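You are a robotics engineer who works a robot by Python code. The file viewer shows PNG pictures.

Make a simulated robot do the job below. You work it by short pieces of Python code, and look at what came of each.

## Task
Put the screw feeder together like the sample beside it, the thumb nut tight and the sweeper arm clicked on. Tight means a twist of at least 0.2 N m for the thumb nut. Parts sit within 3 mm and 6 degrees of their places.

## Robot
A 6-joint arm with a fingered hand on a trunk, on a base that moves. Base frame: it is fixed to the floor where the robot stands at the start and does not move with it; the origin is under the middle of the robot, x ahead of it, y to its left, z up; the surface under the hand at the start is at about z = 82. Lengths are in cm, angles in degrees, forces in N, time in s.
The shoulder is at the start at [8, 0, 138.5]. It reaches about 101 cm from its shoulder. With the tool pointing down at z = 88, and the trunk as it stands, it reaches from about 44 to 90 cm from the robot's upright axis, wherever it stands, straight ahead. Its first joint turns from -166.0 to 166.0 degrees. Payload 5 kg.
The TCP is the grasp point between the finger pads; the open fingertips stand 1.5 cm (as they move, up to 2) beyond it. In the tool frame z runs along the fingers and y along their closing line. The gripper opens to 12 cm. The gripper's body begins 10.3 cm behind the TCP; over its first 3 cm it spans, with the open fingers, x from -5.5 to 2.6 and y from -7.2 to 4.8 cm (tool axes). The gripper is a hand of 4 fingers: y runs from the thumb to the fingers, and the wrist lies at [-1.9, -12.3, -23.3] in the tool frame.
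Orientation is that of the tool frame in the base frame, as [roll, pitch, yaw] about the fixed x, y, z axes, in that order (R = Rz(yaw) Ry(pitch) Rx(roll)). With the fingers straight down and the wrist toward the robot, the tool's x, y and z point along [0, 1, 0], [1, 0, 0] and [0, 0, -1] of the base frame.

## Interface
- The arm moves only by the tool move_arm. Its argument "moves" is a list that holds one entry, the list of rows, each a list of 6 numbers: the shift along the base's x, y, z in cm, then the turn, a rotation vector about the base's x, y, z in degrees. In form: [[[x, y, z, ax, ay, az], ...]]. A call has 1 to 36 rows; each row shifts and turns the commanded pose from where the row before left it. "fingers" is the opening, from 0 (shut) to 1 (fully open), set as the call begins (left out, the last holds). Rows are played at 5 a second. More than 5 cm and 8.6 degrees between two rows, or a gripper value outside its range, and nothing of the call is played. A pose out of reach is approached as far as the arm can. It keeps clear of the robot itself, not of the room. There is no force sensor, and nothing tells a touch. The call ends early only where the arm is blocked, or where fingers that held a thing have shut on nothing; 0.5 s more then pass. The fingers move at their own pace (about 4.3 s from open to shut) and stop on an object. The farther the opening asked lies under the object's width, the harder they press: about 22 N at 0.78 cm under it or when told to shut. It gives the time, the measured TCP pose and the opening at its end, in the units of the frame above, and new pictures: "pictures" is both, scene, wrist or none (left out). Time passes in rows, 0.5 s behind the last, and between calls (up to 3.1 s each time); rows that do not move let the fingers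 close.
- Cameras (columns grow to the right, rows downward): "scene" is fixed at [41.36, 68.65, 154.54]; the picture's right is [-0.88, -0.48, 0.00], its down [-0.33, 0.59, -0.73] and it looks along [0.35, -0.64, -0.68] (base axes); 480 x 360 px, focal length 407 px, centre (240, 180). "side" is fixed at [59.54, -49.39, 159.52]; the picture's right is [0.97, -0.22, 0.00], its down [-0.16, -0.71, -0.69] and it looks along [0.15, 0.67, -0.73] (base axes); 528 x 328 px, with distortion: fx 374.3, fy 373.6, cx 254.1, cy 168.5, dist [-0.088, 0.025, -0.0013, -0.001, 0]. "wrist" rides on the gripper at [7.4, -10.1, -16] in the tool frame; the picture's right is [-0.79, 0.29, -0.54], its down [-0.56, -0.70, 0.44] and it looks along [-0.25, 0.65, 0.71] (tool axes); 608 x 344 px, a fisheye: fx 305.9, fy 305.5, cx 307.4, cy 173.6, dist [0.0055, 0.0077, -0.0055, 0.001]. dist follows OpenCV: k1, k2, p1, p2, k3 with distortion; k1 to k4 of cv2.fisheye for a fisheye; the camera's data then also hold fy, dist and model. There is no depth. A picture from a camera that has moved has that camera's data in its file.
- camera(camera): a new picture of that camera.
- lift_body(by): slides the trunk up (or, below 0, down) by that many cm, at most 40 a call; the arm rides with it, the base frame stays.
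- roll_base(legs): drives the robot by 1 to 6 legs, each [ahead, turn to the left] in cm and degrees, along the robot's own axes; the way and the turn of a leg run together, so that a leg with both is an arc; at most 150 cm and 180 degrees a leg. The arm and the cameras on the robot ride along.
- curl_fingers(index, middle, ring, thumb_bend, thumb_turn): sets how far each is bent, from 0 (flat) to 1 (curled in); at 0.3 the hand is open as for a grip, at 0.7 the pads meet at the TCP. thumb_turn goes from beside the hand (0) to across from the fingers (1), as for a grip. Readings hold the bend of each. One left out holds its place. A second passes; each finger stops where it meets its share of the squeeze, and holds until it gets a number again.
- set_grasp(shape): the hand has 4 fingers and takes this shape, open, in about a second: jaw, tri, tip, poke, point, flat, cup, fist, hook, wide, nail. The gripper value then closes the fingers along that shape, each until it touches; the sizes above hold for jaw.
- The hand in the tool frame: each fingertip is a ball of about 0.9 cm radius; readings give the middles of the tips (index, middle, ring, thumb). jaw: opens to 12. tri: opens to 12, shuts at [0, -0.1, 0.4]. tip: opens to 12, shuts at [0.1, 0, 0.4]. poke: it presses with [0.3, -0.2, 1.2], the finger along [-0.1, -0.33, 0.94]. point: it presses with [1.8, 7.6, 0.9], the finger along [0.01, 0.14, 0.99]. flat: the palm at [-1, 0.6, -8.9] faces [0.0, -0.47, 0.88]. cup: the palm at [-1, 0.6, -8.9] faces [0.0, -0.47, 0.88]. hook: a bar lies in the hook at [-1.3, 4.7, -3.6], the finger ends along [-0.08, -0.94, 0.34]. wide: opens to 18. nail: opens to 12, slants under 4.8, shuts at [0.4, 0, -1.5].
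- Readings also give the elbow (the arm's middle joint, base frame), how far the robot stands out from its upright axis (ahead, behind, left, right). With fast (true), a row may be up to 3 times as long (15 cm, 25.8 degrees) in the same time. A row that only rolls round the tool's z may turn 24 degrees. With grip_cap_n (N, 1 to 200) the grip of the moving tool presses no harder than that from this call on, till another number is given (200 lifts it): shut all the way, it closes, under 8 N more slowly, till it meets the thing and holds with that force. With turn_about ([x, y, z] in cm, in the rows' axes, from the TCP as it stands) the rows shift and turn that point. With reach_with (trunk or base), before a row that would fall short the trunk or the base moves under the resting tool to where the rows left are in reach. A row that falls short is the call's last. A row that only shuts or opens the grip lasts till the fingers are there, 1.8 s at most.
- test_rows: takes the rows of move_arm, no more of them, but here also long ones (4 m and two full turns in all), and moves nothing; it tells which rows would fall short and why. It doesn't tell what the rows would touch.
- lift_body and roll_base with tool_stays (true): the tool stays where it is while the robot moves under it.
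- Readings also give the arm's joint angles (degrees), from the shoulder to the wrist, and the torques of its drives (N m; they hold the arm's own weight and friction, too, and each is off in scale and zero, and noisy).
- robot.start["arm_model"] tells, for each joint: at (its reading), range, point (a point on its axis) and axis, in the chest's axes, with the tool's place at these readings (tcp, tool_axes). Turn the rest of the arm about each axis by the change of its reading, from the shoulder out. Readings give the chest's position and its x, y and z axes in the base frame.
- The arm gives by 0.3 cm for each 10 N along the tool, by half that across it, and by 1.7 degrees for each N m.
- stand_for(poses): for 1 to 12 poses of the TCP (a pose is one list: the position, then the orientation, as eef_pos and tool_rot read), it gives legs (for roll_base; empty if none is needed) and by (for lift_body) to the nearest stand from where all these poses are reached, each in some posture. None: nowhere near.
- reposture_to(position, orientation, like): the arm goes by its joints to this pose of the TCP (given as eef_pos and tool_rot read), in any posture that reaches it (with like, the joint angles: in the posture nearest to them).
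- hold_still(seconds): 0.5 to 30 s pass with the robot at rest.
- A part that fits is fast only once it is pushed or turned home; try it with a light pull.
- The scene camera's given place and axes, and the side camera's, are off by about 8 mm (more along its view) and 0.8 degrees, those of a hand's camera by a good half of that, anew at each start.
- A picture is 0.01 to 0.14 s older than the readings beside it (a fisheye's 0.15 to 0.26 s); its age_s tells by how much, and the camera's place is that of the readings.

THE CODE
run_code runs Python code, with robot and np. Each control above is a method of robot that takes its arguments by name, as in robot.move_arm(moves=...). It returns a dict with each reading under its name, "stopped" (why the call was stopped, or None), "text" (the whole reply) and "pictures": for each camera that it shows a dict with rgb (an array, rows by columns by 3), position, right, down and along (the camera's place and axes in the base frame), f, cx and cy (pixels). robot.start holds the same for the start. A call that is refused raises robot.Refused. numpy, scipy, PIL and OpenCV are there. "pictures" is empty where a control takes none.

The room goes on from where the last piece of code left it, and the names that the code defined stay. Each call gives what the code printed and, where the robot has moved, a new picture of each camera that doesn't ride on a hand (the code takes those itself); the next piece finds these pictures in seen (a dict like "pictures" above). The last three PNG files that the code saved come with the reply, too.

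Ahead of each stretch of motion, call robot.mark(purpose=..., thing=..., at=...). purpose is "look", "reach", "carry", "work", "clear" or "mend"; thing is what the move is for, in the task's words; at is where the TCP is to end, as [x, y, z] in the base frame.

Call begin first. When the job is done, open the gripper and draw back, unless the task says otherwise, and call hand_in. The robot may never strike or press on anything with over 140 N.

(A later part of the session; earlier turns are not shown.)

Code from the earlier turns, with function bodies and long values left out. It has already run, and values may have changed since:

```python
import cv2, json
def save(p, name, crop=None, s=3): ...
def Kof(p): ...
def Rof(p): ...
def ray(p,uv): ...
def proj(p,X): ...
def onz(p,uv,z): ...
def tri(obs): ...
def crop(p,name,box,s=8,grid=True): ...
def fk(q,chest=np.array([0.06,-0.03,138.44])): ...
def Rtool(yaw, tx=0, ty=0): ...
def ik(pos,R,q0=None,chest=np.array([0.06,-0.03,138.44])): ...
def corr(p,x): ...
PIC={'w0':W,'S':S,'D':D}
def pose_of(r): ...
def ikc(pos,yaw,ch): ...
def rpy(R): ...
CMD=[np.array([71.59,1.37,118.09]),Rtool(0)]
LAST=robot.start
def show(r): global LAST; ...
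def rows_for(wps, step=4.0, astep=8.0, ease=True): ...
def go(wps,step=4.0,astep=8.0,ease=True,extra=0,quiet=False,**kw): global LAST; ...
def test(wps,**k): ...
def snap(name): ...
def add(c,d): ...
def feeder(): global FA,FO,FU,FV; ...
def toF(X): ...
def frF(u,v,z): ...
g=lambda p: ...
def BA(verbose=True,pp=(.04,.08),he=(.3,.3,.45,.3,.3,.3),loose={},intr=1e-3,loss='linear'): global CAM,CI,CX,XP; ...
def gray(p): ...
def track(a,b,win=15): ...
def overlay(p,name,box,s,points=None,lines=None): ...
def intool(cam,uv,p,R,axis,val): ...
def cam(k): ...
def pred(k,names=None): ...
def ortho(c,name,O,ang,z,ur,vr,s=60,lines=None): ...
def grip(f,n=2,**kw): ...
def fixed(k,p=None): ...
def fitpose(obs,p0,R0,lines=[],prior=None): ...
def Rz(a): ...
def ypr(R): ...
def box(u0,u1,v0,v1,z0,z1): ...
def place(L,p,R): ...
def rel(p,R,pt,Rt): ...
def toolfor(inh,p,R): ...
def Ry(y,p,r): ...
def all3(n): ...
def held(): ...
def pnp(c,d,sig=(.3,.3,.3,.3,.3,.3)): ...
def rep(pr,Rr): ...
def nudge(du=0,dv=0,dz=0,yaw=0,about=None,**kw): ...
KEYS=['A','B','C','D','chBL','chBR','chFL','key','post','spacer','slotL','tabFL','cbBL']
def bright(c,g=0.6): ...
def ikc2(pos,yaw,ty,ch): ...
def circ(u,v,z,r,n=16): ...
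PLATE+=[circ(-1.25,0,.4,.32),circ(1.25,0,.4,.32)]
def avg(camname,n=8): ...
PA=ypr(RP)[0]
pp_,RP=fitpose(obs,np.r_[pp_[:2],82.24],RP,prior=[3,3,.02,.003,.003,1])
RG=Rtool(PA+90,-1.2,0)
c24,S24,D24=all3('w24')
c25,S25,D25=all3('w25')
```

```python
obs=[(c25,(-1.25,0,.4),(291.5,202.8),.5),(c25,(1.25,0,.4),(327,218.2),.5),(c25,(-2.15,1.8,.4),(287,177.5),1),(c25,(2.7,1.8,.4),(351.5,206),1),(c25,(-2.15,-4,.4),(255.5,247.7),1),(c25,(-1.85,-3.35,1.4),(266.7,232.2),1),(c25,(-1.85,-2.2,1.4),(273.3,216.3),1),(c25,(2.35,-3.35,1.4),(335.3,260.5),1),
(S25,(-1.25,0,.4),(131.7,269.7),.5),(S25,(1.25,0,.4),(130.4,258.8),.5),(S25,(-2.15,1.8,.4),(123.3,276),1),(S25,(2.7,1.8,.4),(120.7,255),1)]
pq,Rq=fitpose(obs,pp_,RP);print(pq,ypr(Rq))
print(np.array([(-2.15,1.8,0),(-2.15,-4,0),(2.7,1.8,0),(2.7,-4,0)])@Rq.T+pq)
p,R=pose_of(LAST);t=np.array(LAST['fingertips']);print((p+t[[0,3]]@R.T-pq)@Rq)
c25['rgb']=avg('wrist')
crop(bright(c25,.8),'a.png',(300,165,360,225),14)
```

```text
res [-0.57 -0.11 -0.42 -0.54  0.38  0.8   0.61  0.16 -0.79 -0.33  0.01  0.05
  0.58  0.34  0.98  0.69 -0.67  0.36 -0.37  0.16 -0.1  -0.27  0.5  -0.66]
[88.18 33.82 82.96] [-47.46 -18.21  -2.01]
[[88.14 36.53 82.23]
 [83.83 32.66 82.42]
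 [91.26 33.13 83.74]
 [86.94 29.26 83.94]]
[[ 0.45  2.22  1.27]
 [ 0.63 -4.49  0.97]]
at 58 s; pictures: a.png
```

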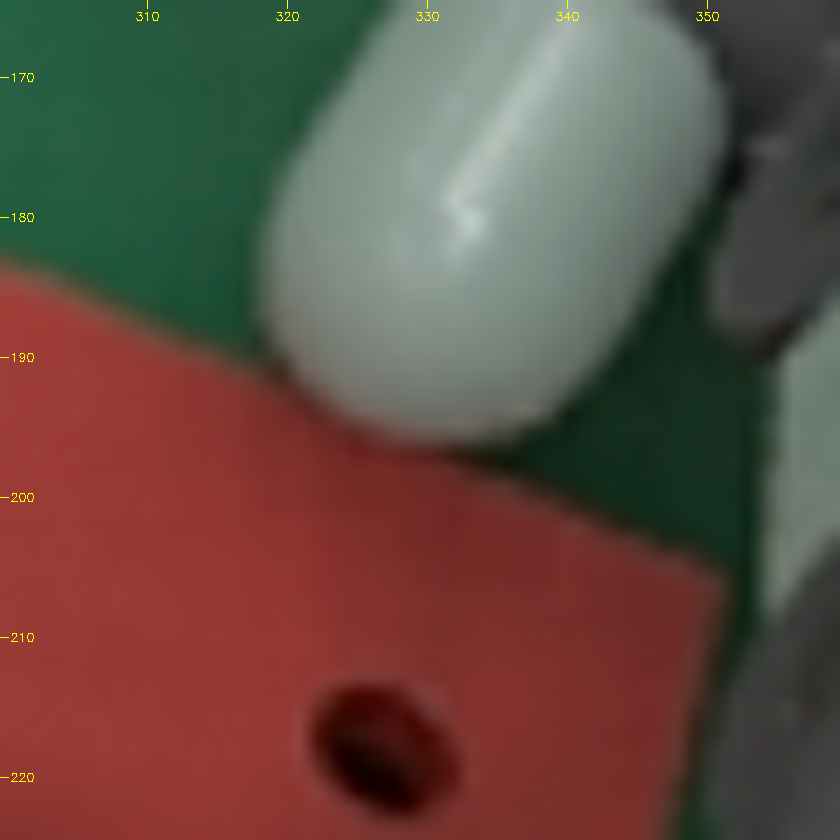

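```python
robot.mark(purpose='mend',thing='red plate',at=[86.6,31.5,82.0])
r=go([(np.r_[CMD[0][:2],82.0],CMD[1])],step=0.5)
r=grip(0.46,1)
RC=pp_+RP@[0.2,-2.77,0];G=RC-RG@[0.36,0,0];print(G)
r=go([(CMD[0]+[0,0,1.2],CMD[1])],step=1.2)
r=go([(np.r_[G[:2],82.7],Rtool(PA+90,-1.2,0))],step=0.25,fingers=0.18,extra=1)
c26,S26,D26=all3('w26')
overlay(bright(c26,.8),'a.png',(240,130,400,300),7,None,place(PLATE,pp_,RP))
crop(S26,'b.png',(95,220,185,295),12)
```

```text
t 58.8 stop None pos [87.65 32.91 82.12] d [0.08 0.02 0.12] drot [-0.08 -0.21  0.29] w 5.21
  q [-22.6, 32.2, 0.0, 62.7, 14.7, -59.3, -24.3] tq [-0.02, 24.06, 0.62, 9.09, 0.31, 0.73, -0.02] bend [0.6, 1.0, 1.0, 0.43, 1.0] 
  tips [[0.27, 3.33, -1.18], [-1.24, -0.27, -6.87], [-3.24, -0.58, -7.76], [0.17, -3.38, -1.32]] chest [17.13, -0.04, 138.6]
t 59.5 stop None pos [87.62 32.91 82.09] d [0.05 0.02 0.09] drot [-0.15 -0.28  0.29] w 5.34
  q [-22.6, 32.1, 0.0, 62.7, 14.6, -59.3, -24.3] tq [0.44, 24.56, 0.15, 8.14, 0.09, 0.73, -0.05] bend [0.58, 1.0, 1.0, 0.41, 1.0] 
  tips [[0.21, 3.61, -0.91], [-1.24, -0.27, -6.87], [-3.24, -0.58, -7.76], [0.1, -3.51, -1.25]] chest [17.13, -0.04, 138.6]
[86.58 31.56 82.24]
t 60.4 stop None pos [87.47 32.75 83.15] d [-0.1  -0.14 -0.05] drot [-0.22 -0.21  0.29] w 5.51
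  q [-22.6, 32.1, 0.0, 64.6, 14.3, -61.2, -23.7] tq [0.19, 26.3, 0.38, 9.32, 0.42, 1.11, 0.06] bend [0.58, 0.96, 0.98, 0.41, 1.0] 
  tips [[0.1, 3.54, -0.87], [-1.2, -0.31, -6.22], [-3.29, -0.55, -7.2], [0.11, -3.65, -1.08]] chest [17.15, -0.03, 138.59]
t 62.3 stop None pos [86.59 31.52 82.73] d [ 0.01 -0.04  0.03] drot [-0.15 -0.14  0.29] w 2.25
  q [-21.7, 29.7, 0.0, 68.0, 14.7, -62.3, -24.3] tq [-0.58, 25.18, 0.9, 9.08, 0.33, 1.01, 0.09] bend [0.72, 0.93, 0.95, 0.48, 1.0] 
  tips [[0.47, 2.03, -1.52], [-1.18, -0.49, -5.53], [-3.29, -0.78, -6.65], [0.32, -2.06, -1.7]] chest [17.16, -0.03, 138.59]
at 62 s; pictures: scene, side, a.png, b.png
```

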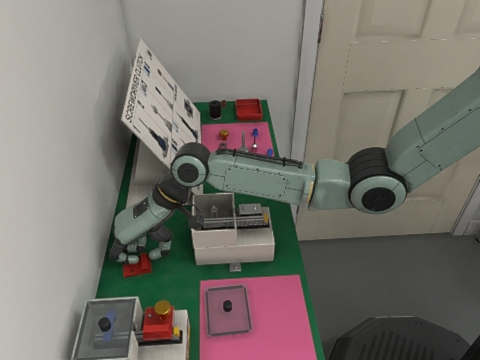

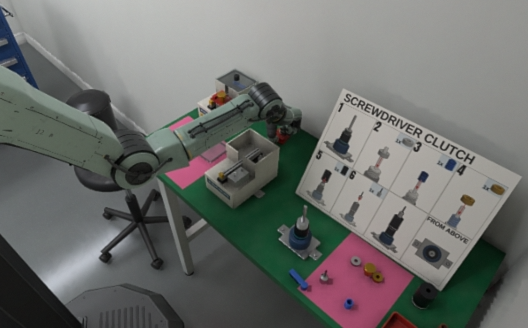

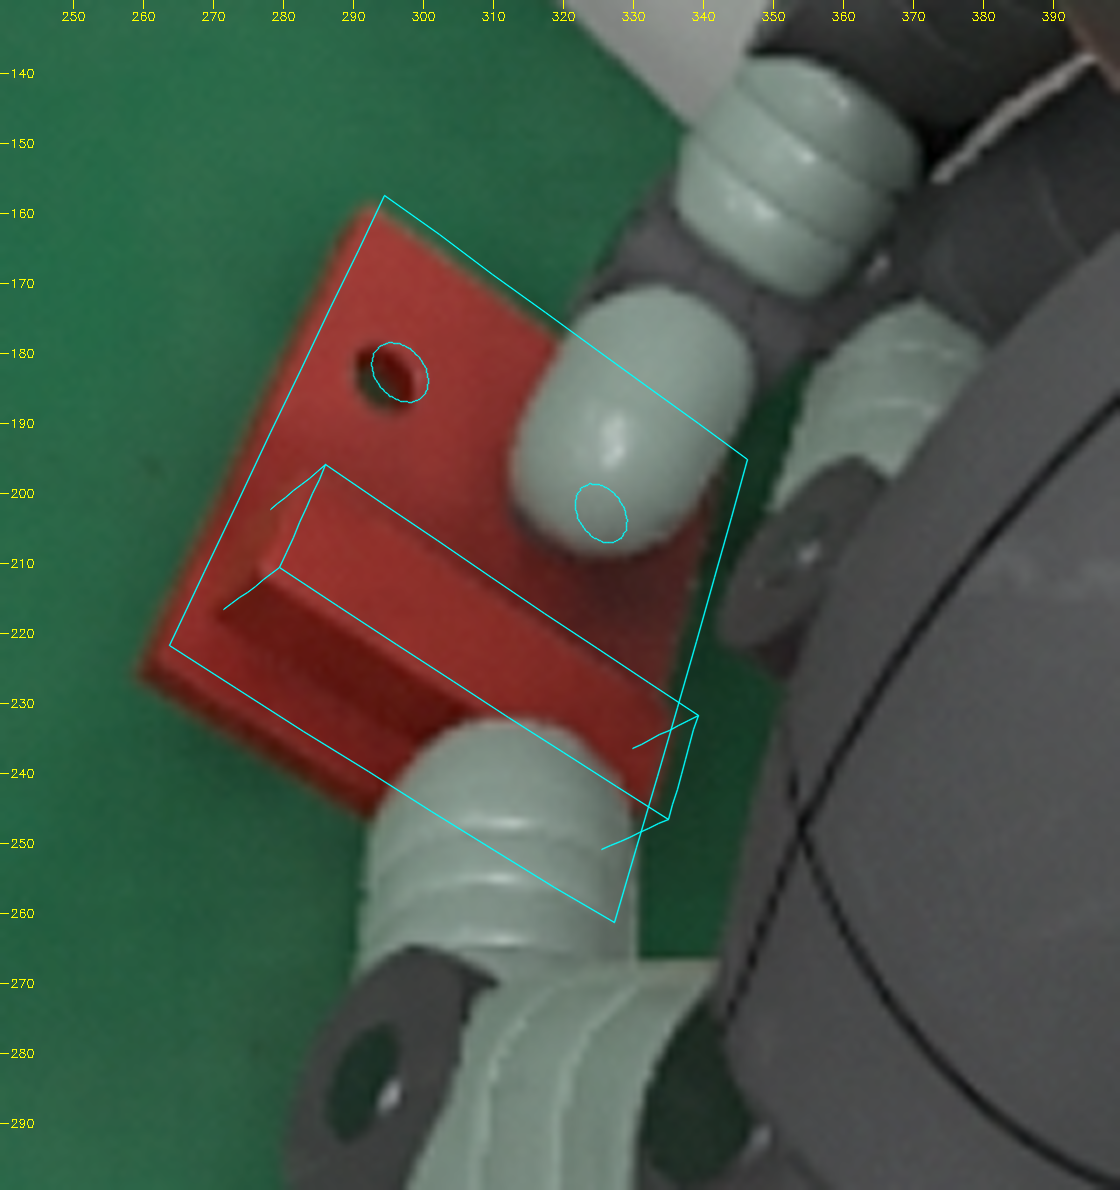

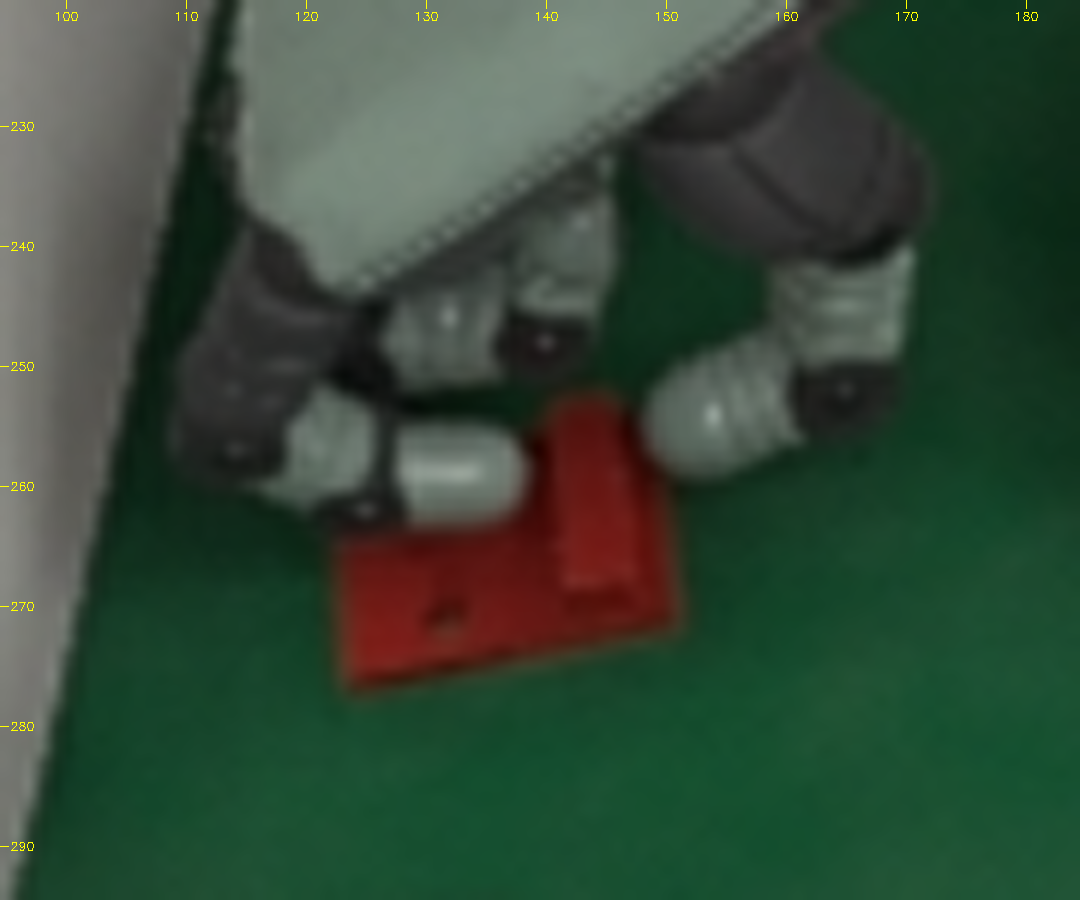

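```python
RG=Rtool(PA+90,-2.3,0)
r=go([(CMD[0]+RG@[0.05,-0.1,0]+[0,0,-0.85],RG)],step=0.45)
r=grip(0,2,grip_cap_n=6)
c27,S27,D27=all3('w27')
overlay(bright(c27,.8),'a.png',(240,130,400,300),7,None,place(PLATE,pp_,RP))
```

```text
t 63.2 stop None pos [86.42 31.37 81.87] d [-0.05 -0.16  0.02] drot [ 0.14 -0.15  0.39] w 2.25
  q [-21.5, 28.5, 0.0, 68.0, 15.8, -60.0, -25.3] tq [0.3, 25.2, 0.74, 9.5, 0.51, 1.19, 0.0] bend [0.72, 0.93, 0.95, 0.48, 1.0] 
  tips [[0.47, 2.03, -1.52], [-1.18, -0.49, -5.53], [-3.29, -0.78, -6.65], [0.32, -2.06, -1.7]] chest [17.16, -0.03, 138.59]
t 64.9 stop None pos [86.44 31.42 81.87] d [-0.03 -0.11  0.02] drot [ 0.13 -0.29  0.29] w 0.82
  q [-21.5, 28.6, 0.0, 67.9, 15.7, -59.9, -25.3] tq [0.21, 23.82, 1.28, 9.68, 0.36, 0.99, 0.04] bend [0.74, 0.97, 0.99, 0.48, 1.0] 
  tips [[0.54, 1.26, -1.41], [-1.16, -0.41, -6.28], [-3.29, -0.77, -7.25], [0.37, -1.48, -1.66]] chest [17.15, -0.03, 138.59]
at 65 s; pictures: scene, side, a.png
```

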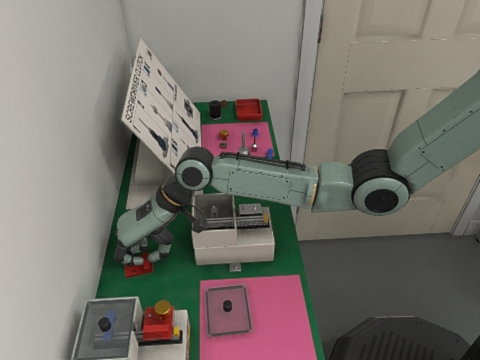

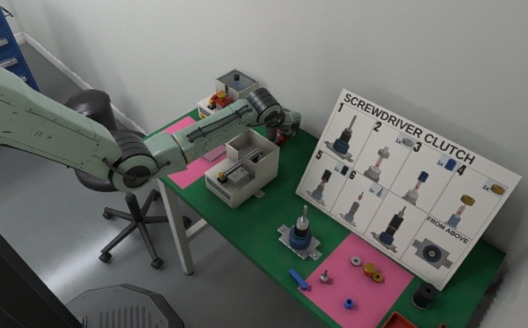

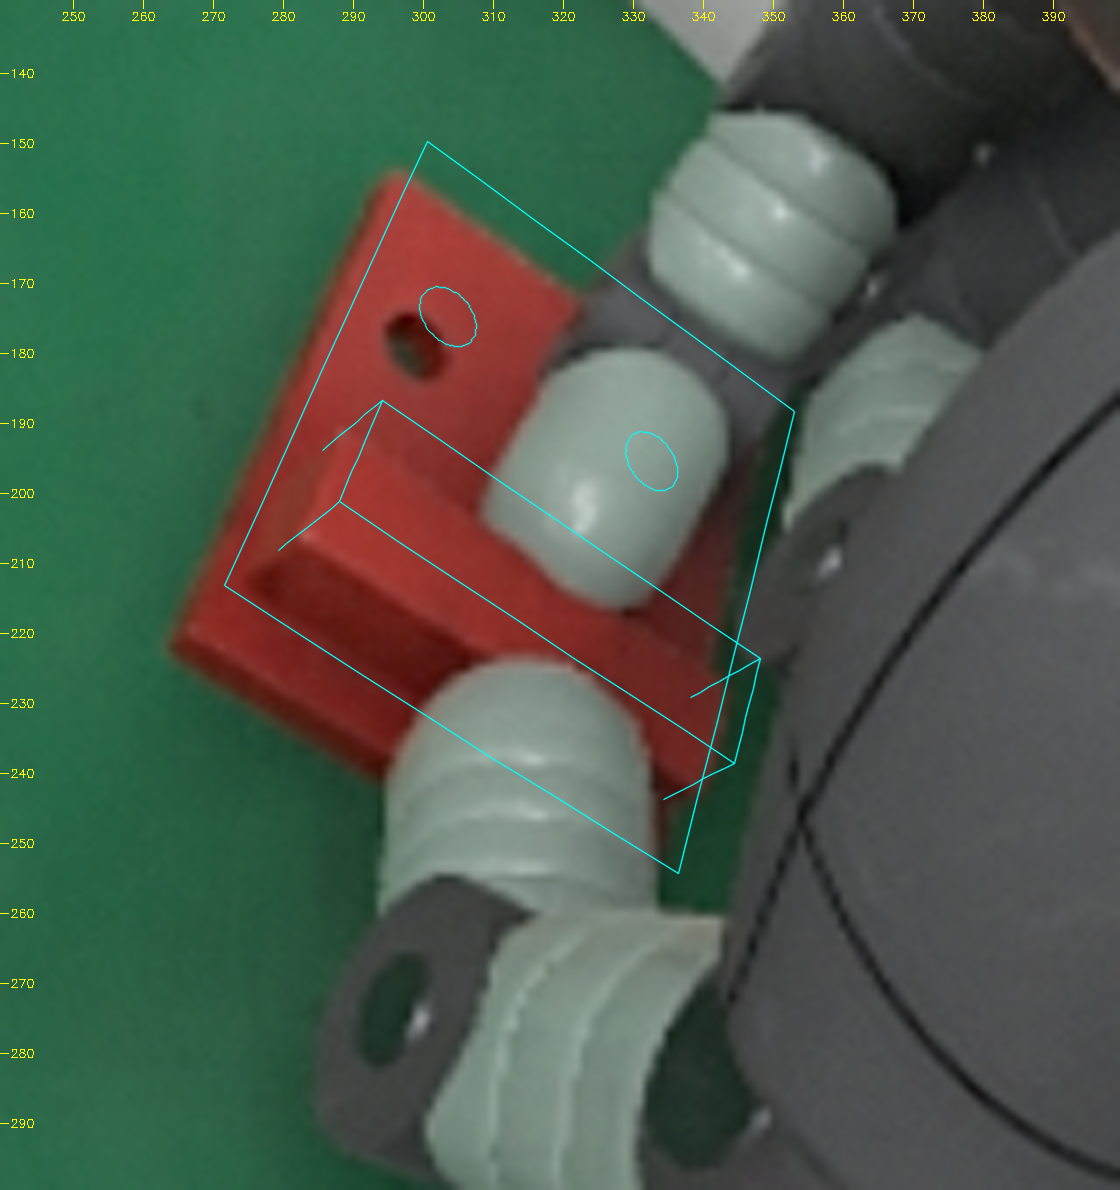

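```python
robot.mark(purpose='carry',thing='red plate',at=frF(-3.85,0,90.1).tolist())
r=go([(CMD[0]+[0,0,1.8],CMD[1])],step=0.7,extra=2)
c28,S28,D28=all3('w28')
crop(bright(c28,.8),'a.png',(240,130,400,300),7)
crop(S28,'b.png',(95,220,185,295),12)
```

```text
t 66.2 stop None pos [86.61 31.43 83.71] d [ 0.14 -0.1   0.06] drot [ 0.06 -0.36  0.29] w 0.69
  q [-21.5, 28.7, 0.0, 70.6, 15.3, -62.7, -24.4] tq [0.36, 25.65, 0.47, 8.76, 0.5, 1.16, -0.02] bend [0.74, 1.0, 1.0, 0.48, 1.0] 
  tips [[0.51, 1.25, -1.39], [-1.09, -0.16, -6.92], [-3.3, -0.52, -7.8], [0.37, -1.48, -1.66]] chest [17.16, -0.03, 138.59]
at 66 s; pictures: scene, side, a.png, b.png
```

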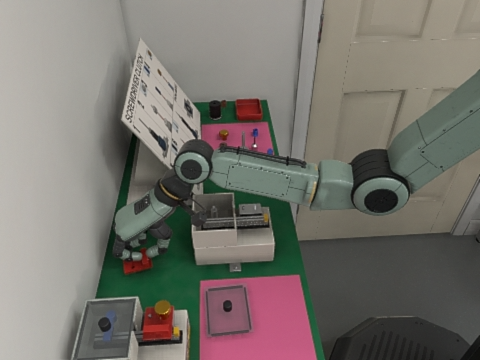

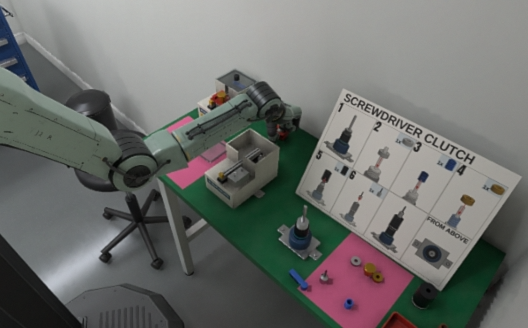

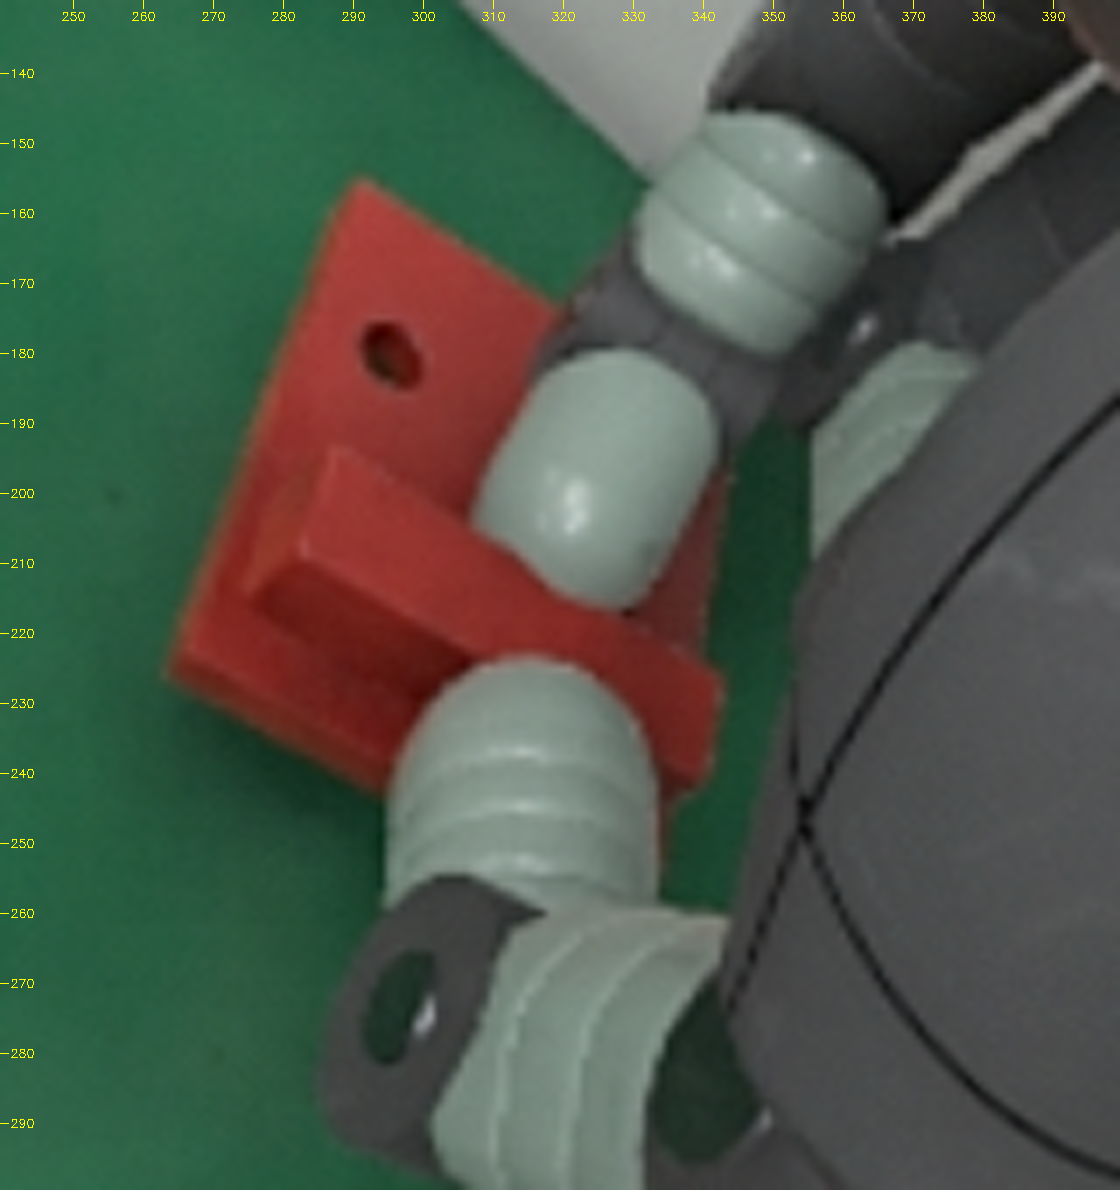

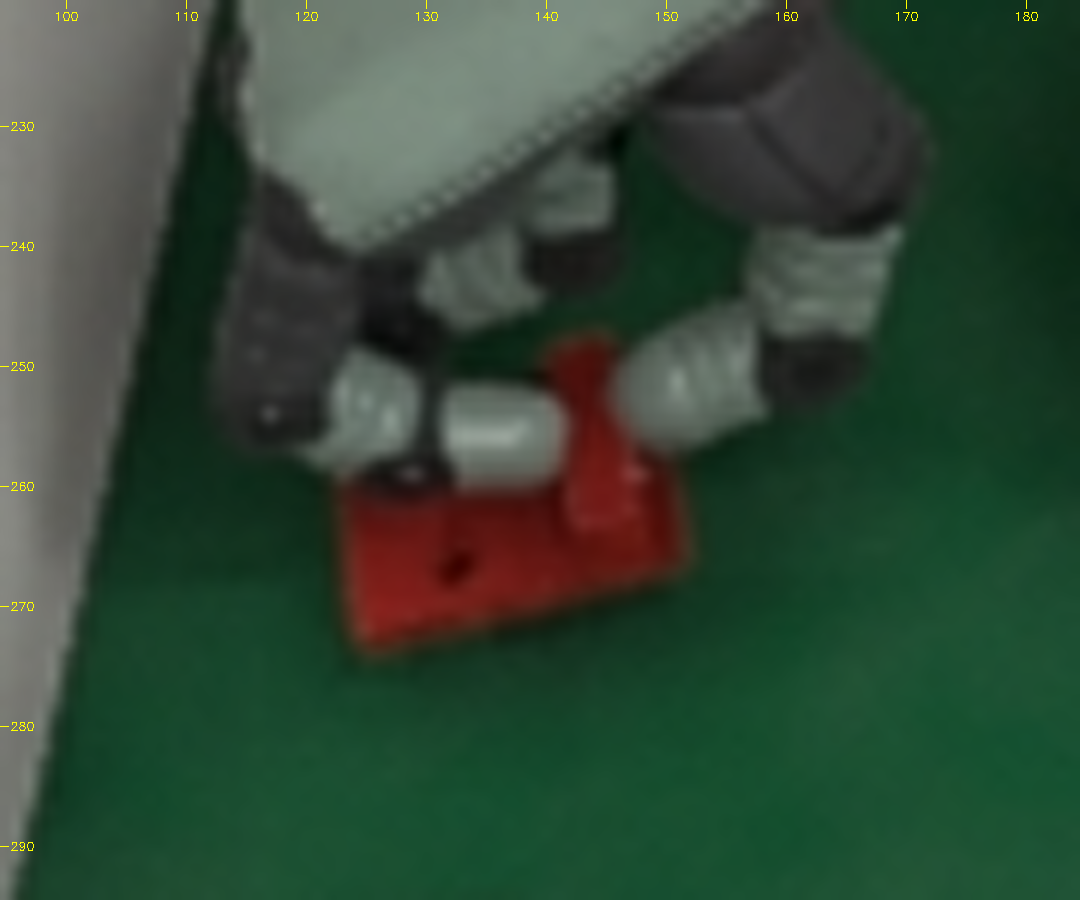

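```python
obs=[(c28,(-1.25,0,.4),(295.5,180.3),.5),(c28,(-2.15,1.8,.4),(291.5,154.3),.7),(c28,(-2.15,-4,.4),(266.3,222.5),1),(c28,(-2.15,-4,0),(262.5,226),1),(c28,(-1.85,-3.35,1.4),(282.3,208.7),.7),(c28,(-1.85,-2.2,1.4),(287,192.8),.7),(c28,(2.35,-3.35,1.4),(340.5,242.3),.7),(c28,(2.35,-2.2,1.4),(343.3,227),.7),
(S28,(-1.25,0,.4),(132.4,266.9),.5),(S28,(-2.15,1.8,.4),(124,273.5),1),(S28,(-2.15,-4,.4),(152.3,266),1)]
pq,Rq=fitpose(obs,pp_,RP);print(pq,ypr(Rq))
p,R=pose_of(LAST);t=np.array(LAST['fingertips']);print((p+t[[0,3]]@R.T-pq)@Rq)
inh=rel(pq,Rq,p,R)
PF={'hole':(295.5,180.3),'c1':(291.5,154.3),'c2':(262.5,226),'r1':(282.3,208.7),'r2':(340.5,242.3)}
def creep(a,b):
    u=np.array(list(PF.values()),np.float32).reshape(-1,1,2)
    ch=lambda k:cv2.normalize((np.asarray(PIC[k]['rgb'],float)[...,0]+1)/(np.asarray(PIC[k]['rgb'],float).sum(2)+40),None,0,255,cv2.NORM_MINMAX).astype(np.uint8)
    v,st,er=cv2.calcOpticalFlowPyrLK(ch(a),ch(b),u,None,winSize=(15,15),maxLevel=1);print(dict(zip(PF,np.round((v-u)[:,0].astype(float),1).tolist())))
r=robot.hold_still(seconds=1.0);show(r)
snap('w29');creep('w28','w29')
```

```text
res [ 0.3  -0.58 -0.57  0.37 -0.48 -0.15  0.16 -1.02 -0.37  0.09  0.4   0.85
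  0.39  0.25  0.19  0.13  0.09  0.94  0.25 -0.42 -0.37 -0.27]
[87.68 33.86 83.72] [-43.97  -0.55  -1.68]
[[ 0.47 -1.33  1.39]
 [ 0.48 -4.07  1.45]]
t 67.2 stop None pos [86.61 31.43 83.71] d [ 0.14 -0.1   0.06] drot [ 0.13 -0.29  0.29] w 0.69
  q [-21.5, 28.7, 0.0, 70.6, 15.3, -62.7, -24.4] tq [-0.03, 24.18, 0.44, 9.28, 0.47, 1.16, 0.07] bend [0.74, 1.0, 1.0, 0.48, 1.0] 
  tips [[0.51, 1.25, -1.39], [-1.09, -0.16, -6.92], [-3.3, -0.52, -7.8], [0.37, -1.48, -1.66]] chest [17.16, -0.03, 138.59]
{'hole': [-0.1, -0.1], 'c1': [-0.1, 0.0], 'c2': [-0.1, -0.0], 'r1': [-0.1, 0.1], 'r2': [0.0, 0.0]}
at 67 s; pictures: scene, side
```

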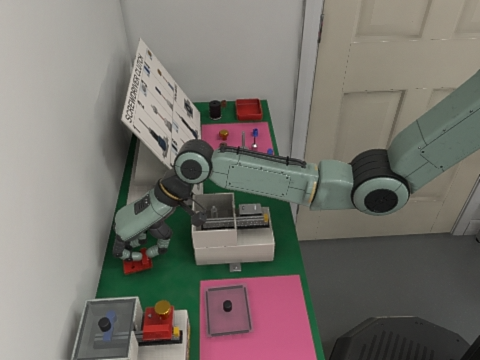

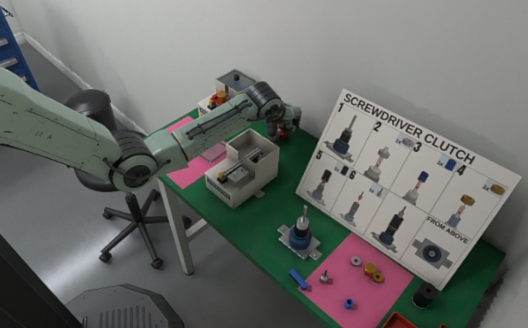

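```python
r=robot.lift_body(by=12.5);CMD[0]=CMD[0]+[0,0,12.5];show(r)
snap('w30');creep('w28','w30')
HM=(XP['pin']+XP['stud'])/2;RT=Rz(FA+180)
tp,tR=toolfor(inh,np.r_[HM[:2],92.6],RT);print(tp,rpy(tR))
w=[(np.r_[tp[:2]-0.2*FU[:2],95.3],tR),(tp,tR)]
test(w,astep=7)
```

```text
t 69.3 stop None pos [86.49 31.54 96.01] d [ 0.02  0.01 -0.14] drot [-0.01 -0.28  0.29] w 0.69
  q [-21.5, 28.7, 0.0, 70.7, 15.3, -62.7, -24.3] tq [-0.04, 25.02, 0.15, 10.45, 0.51, 1.03, 0.12] bend [0.74, 1.0, 1.0, 0.48, 1.0] 
  tips [[0.51, 1.25, -1.39], [-1.09, -0.16, -6.92], [-3.3, -0.52, -7.8], [0.37, -1.48, -1.66]] chest [17.06, 0.04, 150.99]
{'hole': [-0.4, -0.4], 'c1': [-0.9, -1.1], 'c2': [-0.2, -0.2], 'r1': [-59.2, 162.7], 'r2': [0.5, 0.8]}
[68.36 14.86 92.5 ] [175.7467576872118, -0.426707688311554, 29.885212095259366]
every row is in reach
fingertips at the last pose, as now bent (base frame): [[69.3, 14.0, 93.9], [67.0, 14.8, 99.3], [64.9, 14.0, 100.2], [67.8, 16.3, 94.0]]
at 69 s; pictures: scene, side
```

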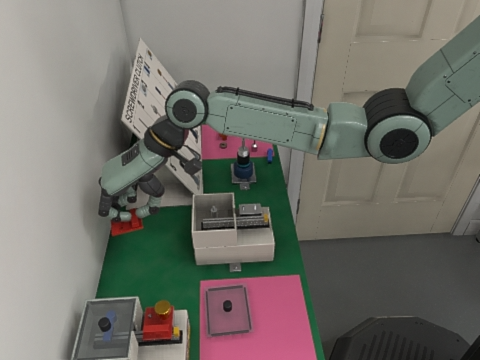

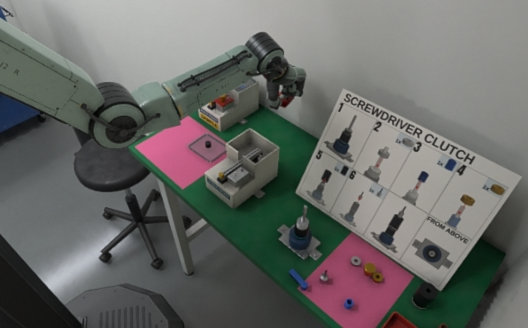

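```python
r=go(w,step=2.0,astep=7,extra=2)
c31,S31,D31=all3('w31');creep('w28','w31')
PINS=[[XP[k],np.r_[XP[k][:2],90.45]] for k in('pin','stud')]
overlay(bright(c31,.8),'a.png',(130,70,400,320),5,pred('w31',KEYS+['blkBL','blkBR','slotR']),place(PLATE,*held())+PINS)
crop(S31,'b.png',(210,175,290,235),14)
crop(D31,'c.png',(200,130,275,195),14)
```

```text
t 73.3 stop None pos [68.44 14.82 92.52] d [ 0.08 -0.04  0.02] drot [-0.15  0.17  0.21] w 0.65
  q [-36.9, 7.8, 0.0, 94.9, -42.5, -103.8, 86.6] tq [-0.25, 15.14, 0.71, 8.49, -1.55, -0.08, 0.07] bend [0.74, 1.0, 1.0, 0.48, 1.0] 
  tips [[0.51, 1.25, -1.39], [-1.09, -0.16, -6.92], [-3.3, -0.52, -7.8], [0.42, -1.51, -1.53]] chest [17.01, 0.03, 150.99]
{'hole': [2.7, -1.6], 'c1': [2.5, 0.5], 'c2': [-5.1, 2.1], 'r1': [-55.9, 157.4], 'r2': [-2.8, 2.6]}
at 73 s; pictures: scene, side, a.png, b.png, c.png
```

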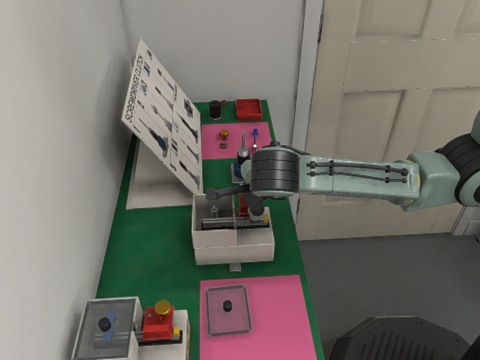

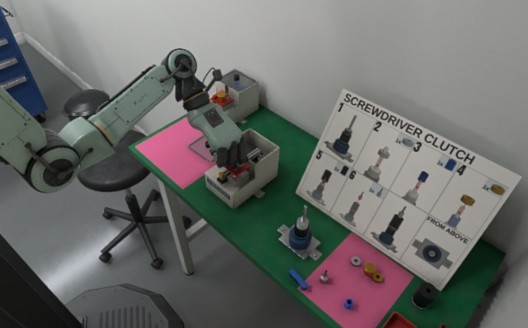

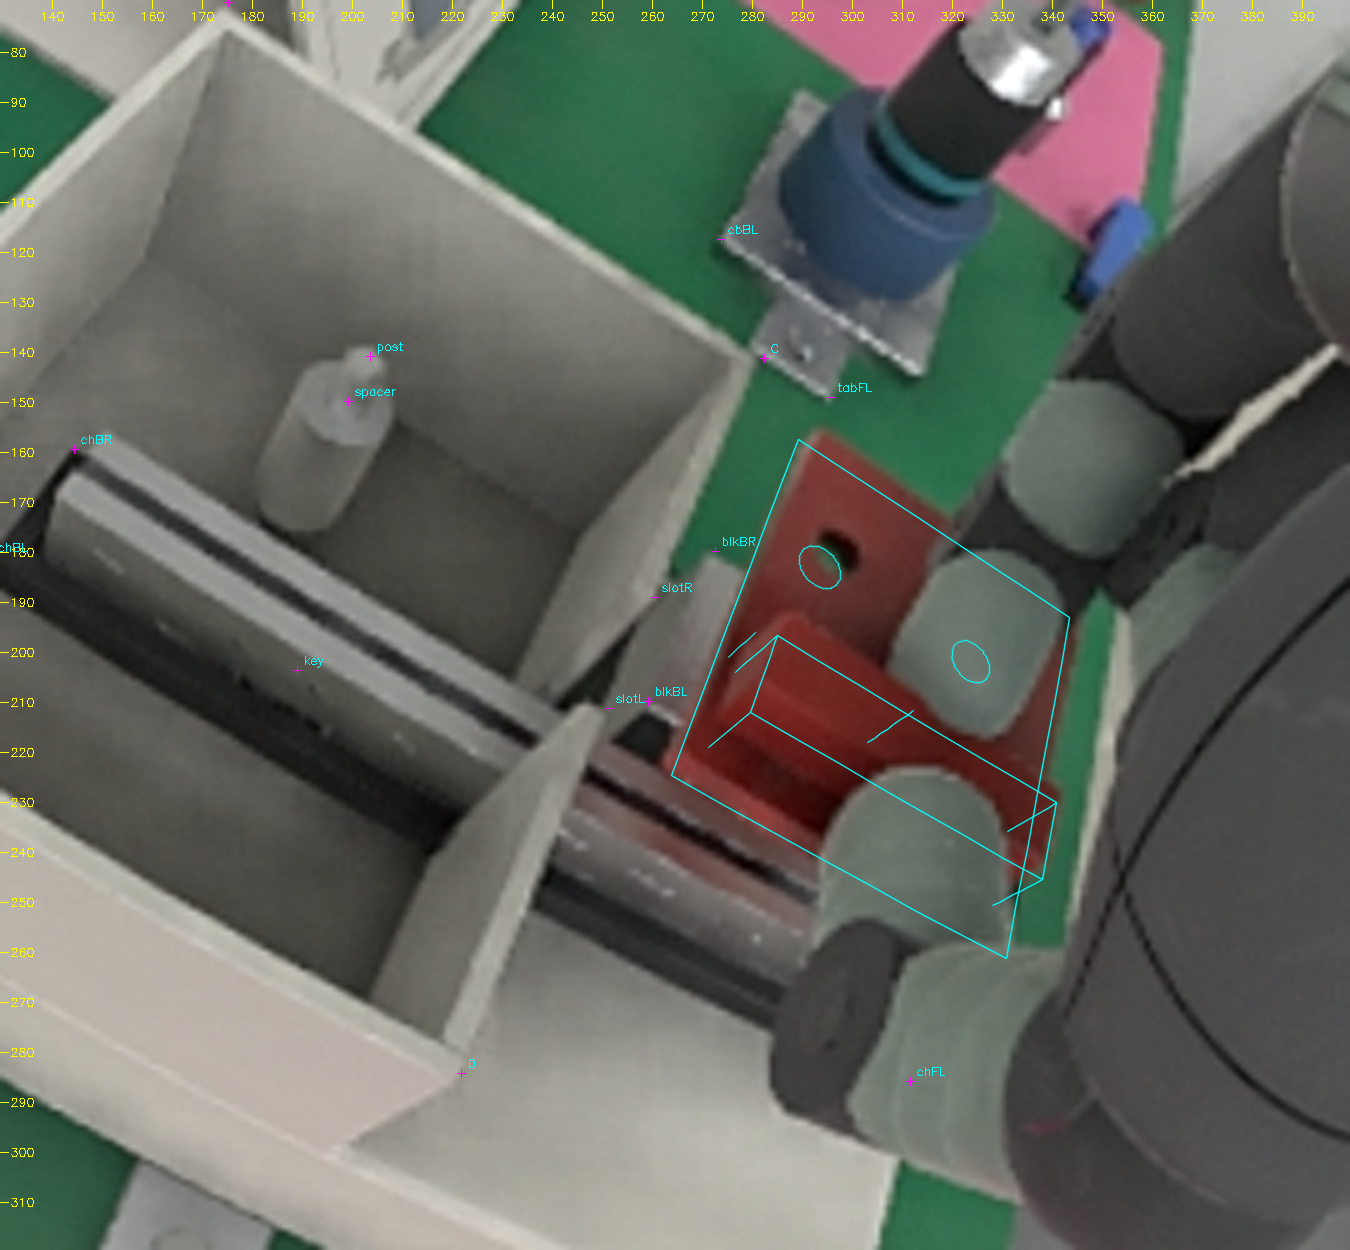

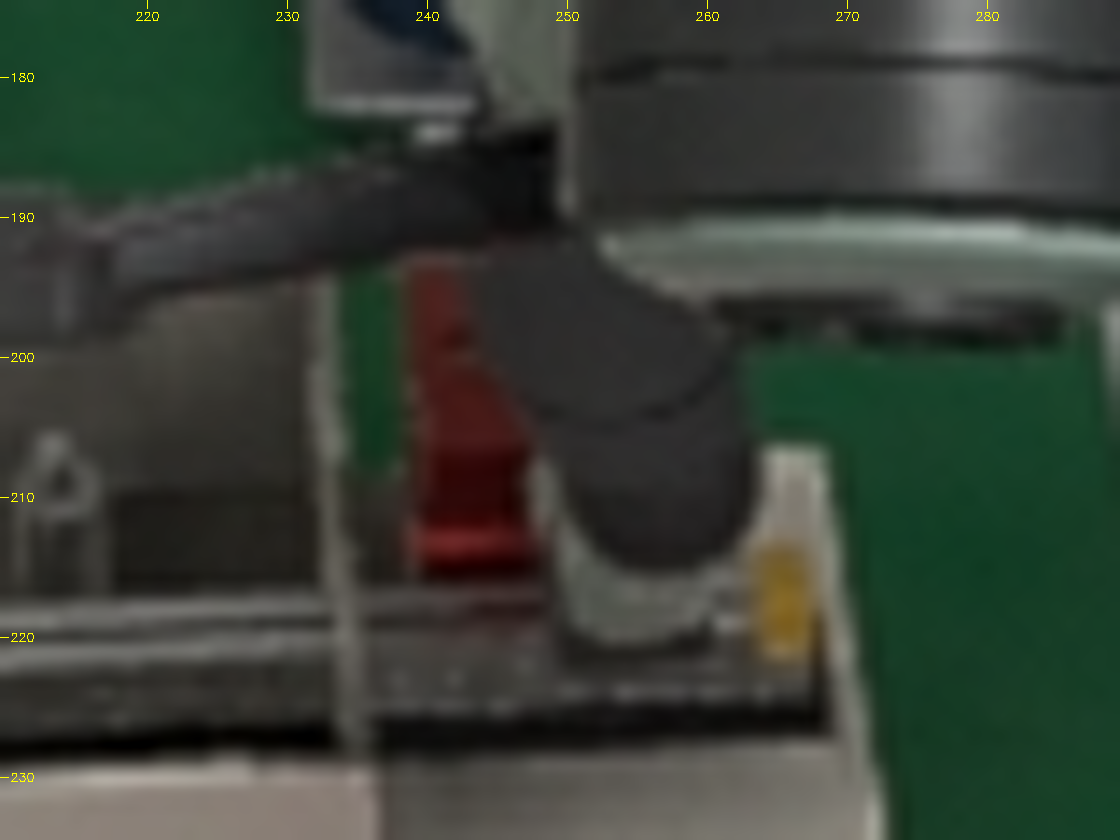

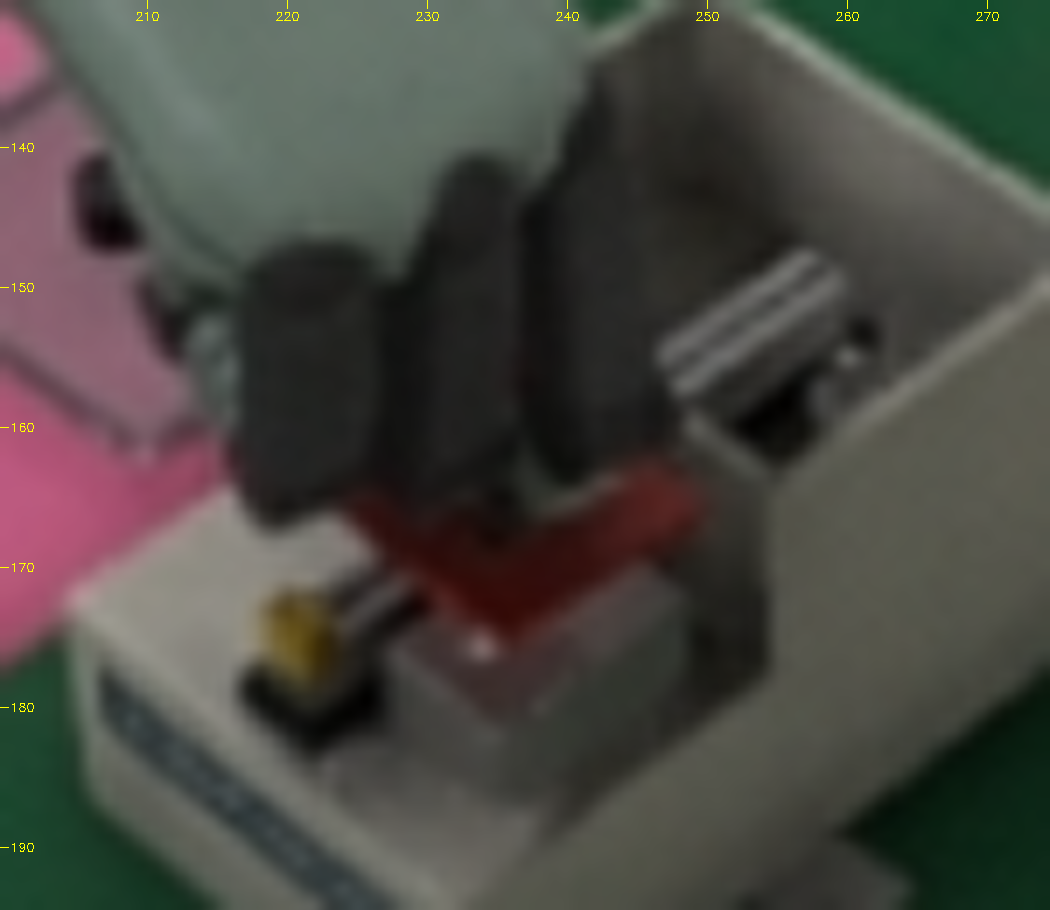

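```python
def all3(n,N=8):
    snap(n);PIC[n]['rgb']=avg('wrist',N)
    return cam(n),fixed('S',{'rgb':avg('scene',N)}),fixed('D',{'rgb':avg('side',N)})
c31,S31,D31=all3('w31',12)
from scipy.ndimage import map_coordinates
def edgepts(c,X1,X2,chan,n=10,rng=4,sign=0):
    X=np.linspace(X1,X2,n);U=proj(c,X).reshape(-1,2);U2=proj(c,X+(np.array(X2)-X1)*1e-3).reshape(-1,2);T=U2-U;T/=np.linalg.norm(T,axis=1,keepdims=True);N=np.c_[-T[:,1],T[:,0]]
    s=np.arange(-rng-1,rng+1.01,0.1);out=[]
    for u,t,nn in zip(U,T,N):
        pr=np.mean([map_coordinates(chan,[u[1]+k*t[1]+s*nn[1],u[0]+k*t[0]+s*nn[0]],order=1) for k in(-1,-.5,0,.5,1)],0)
        g=pr[20:]-pr[:-20];g=np.abs(g) if sign==0 else g*sign;ss=s[10:-10];i=np.argmax(g)
        if i<3 or i>len(g)-4: continue
        m=(np.abs(ss-ss[i])<1.6);w=np.clip(g[m]-0.6*g[i],0,None)
        out.append(u+nn*(w@ss[m])/w.sum())
    return out
def lum(c): return np.asarray(c['rgb'],float)@[.3,.59,.11]
def red(c): a=np.asarray(c['rgb'],float);return a[...,0]-a[...,1]
def lineres(c,X1,X2,UV):
    n=np.cross(X1-c['position'],X2-c['position']);return np.atleast_2d(ray(c,UV))@n/np.linalg.norm(n)*c['f']
crop(bright(c31,.7),'a.png',(245,135,355,255),10)
crop(bright(c31,.8),'b.png',(60,50,290,300),5)
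crop(bright(D31,.7),'c.png',(215,150,260,192),22)
```

```text
at 73 s; pictures: a.png, b.png, c.png
```

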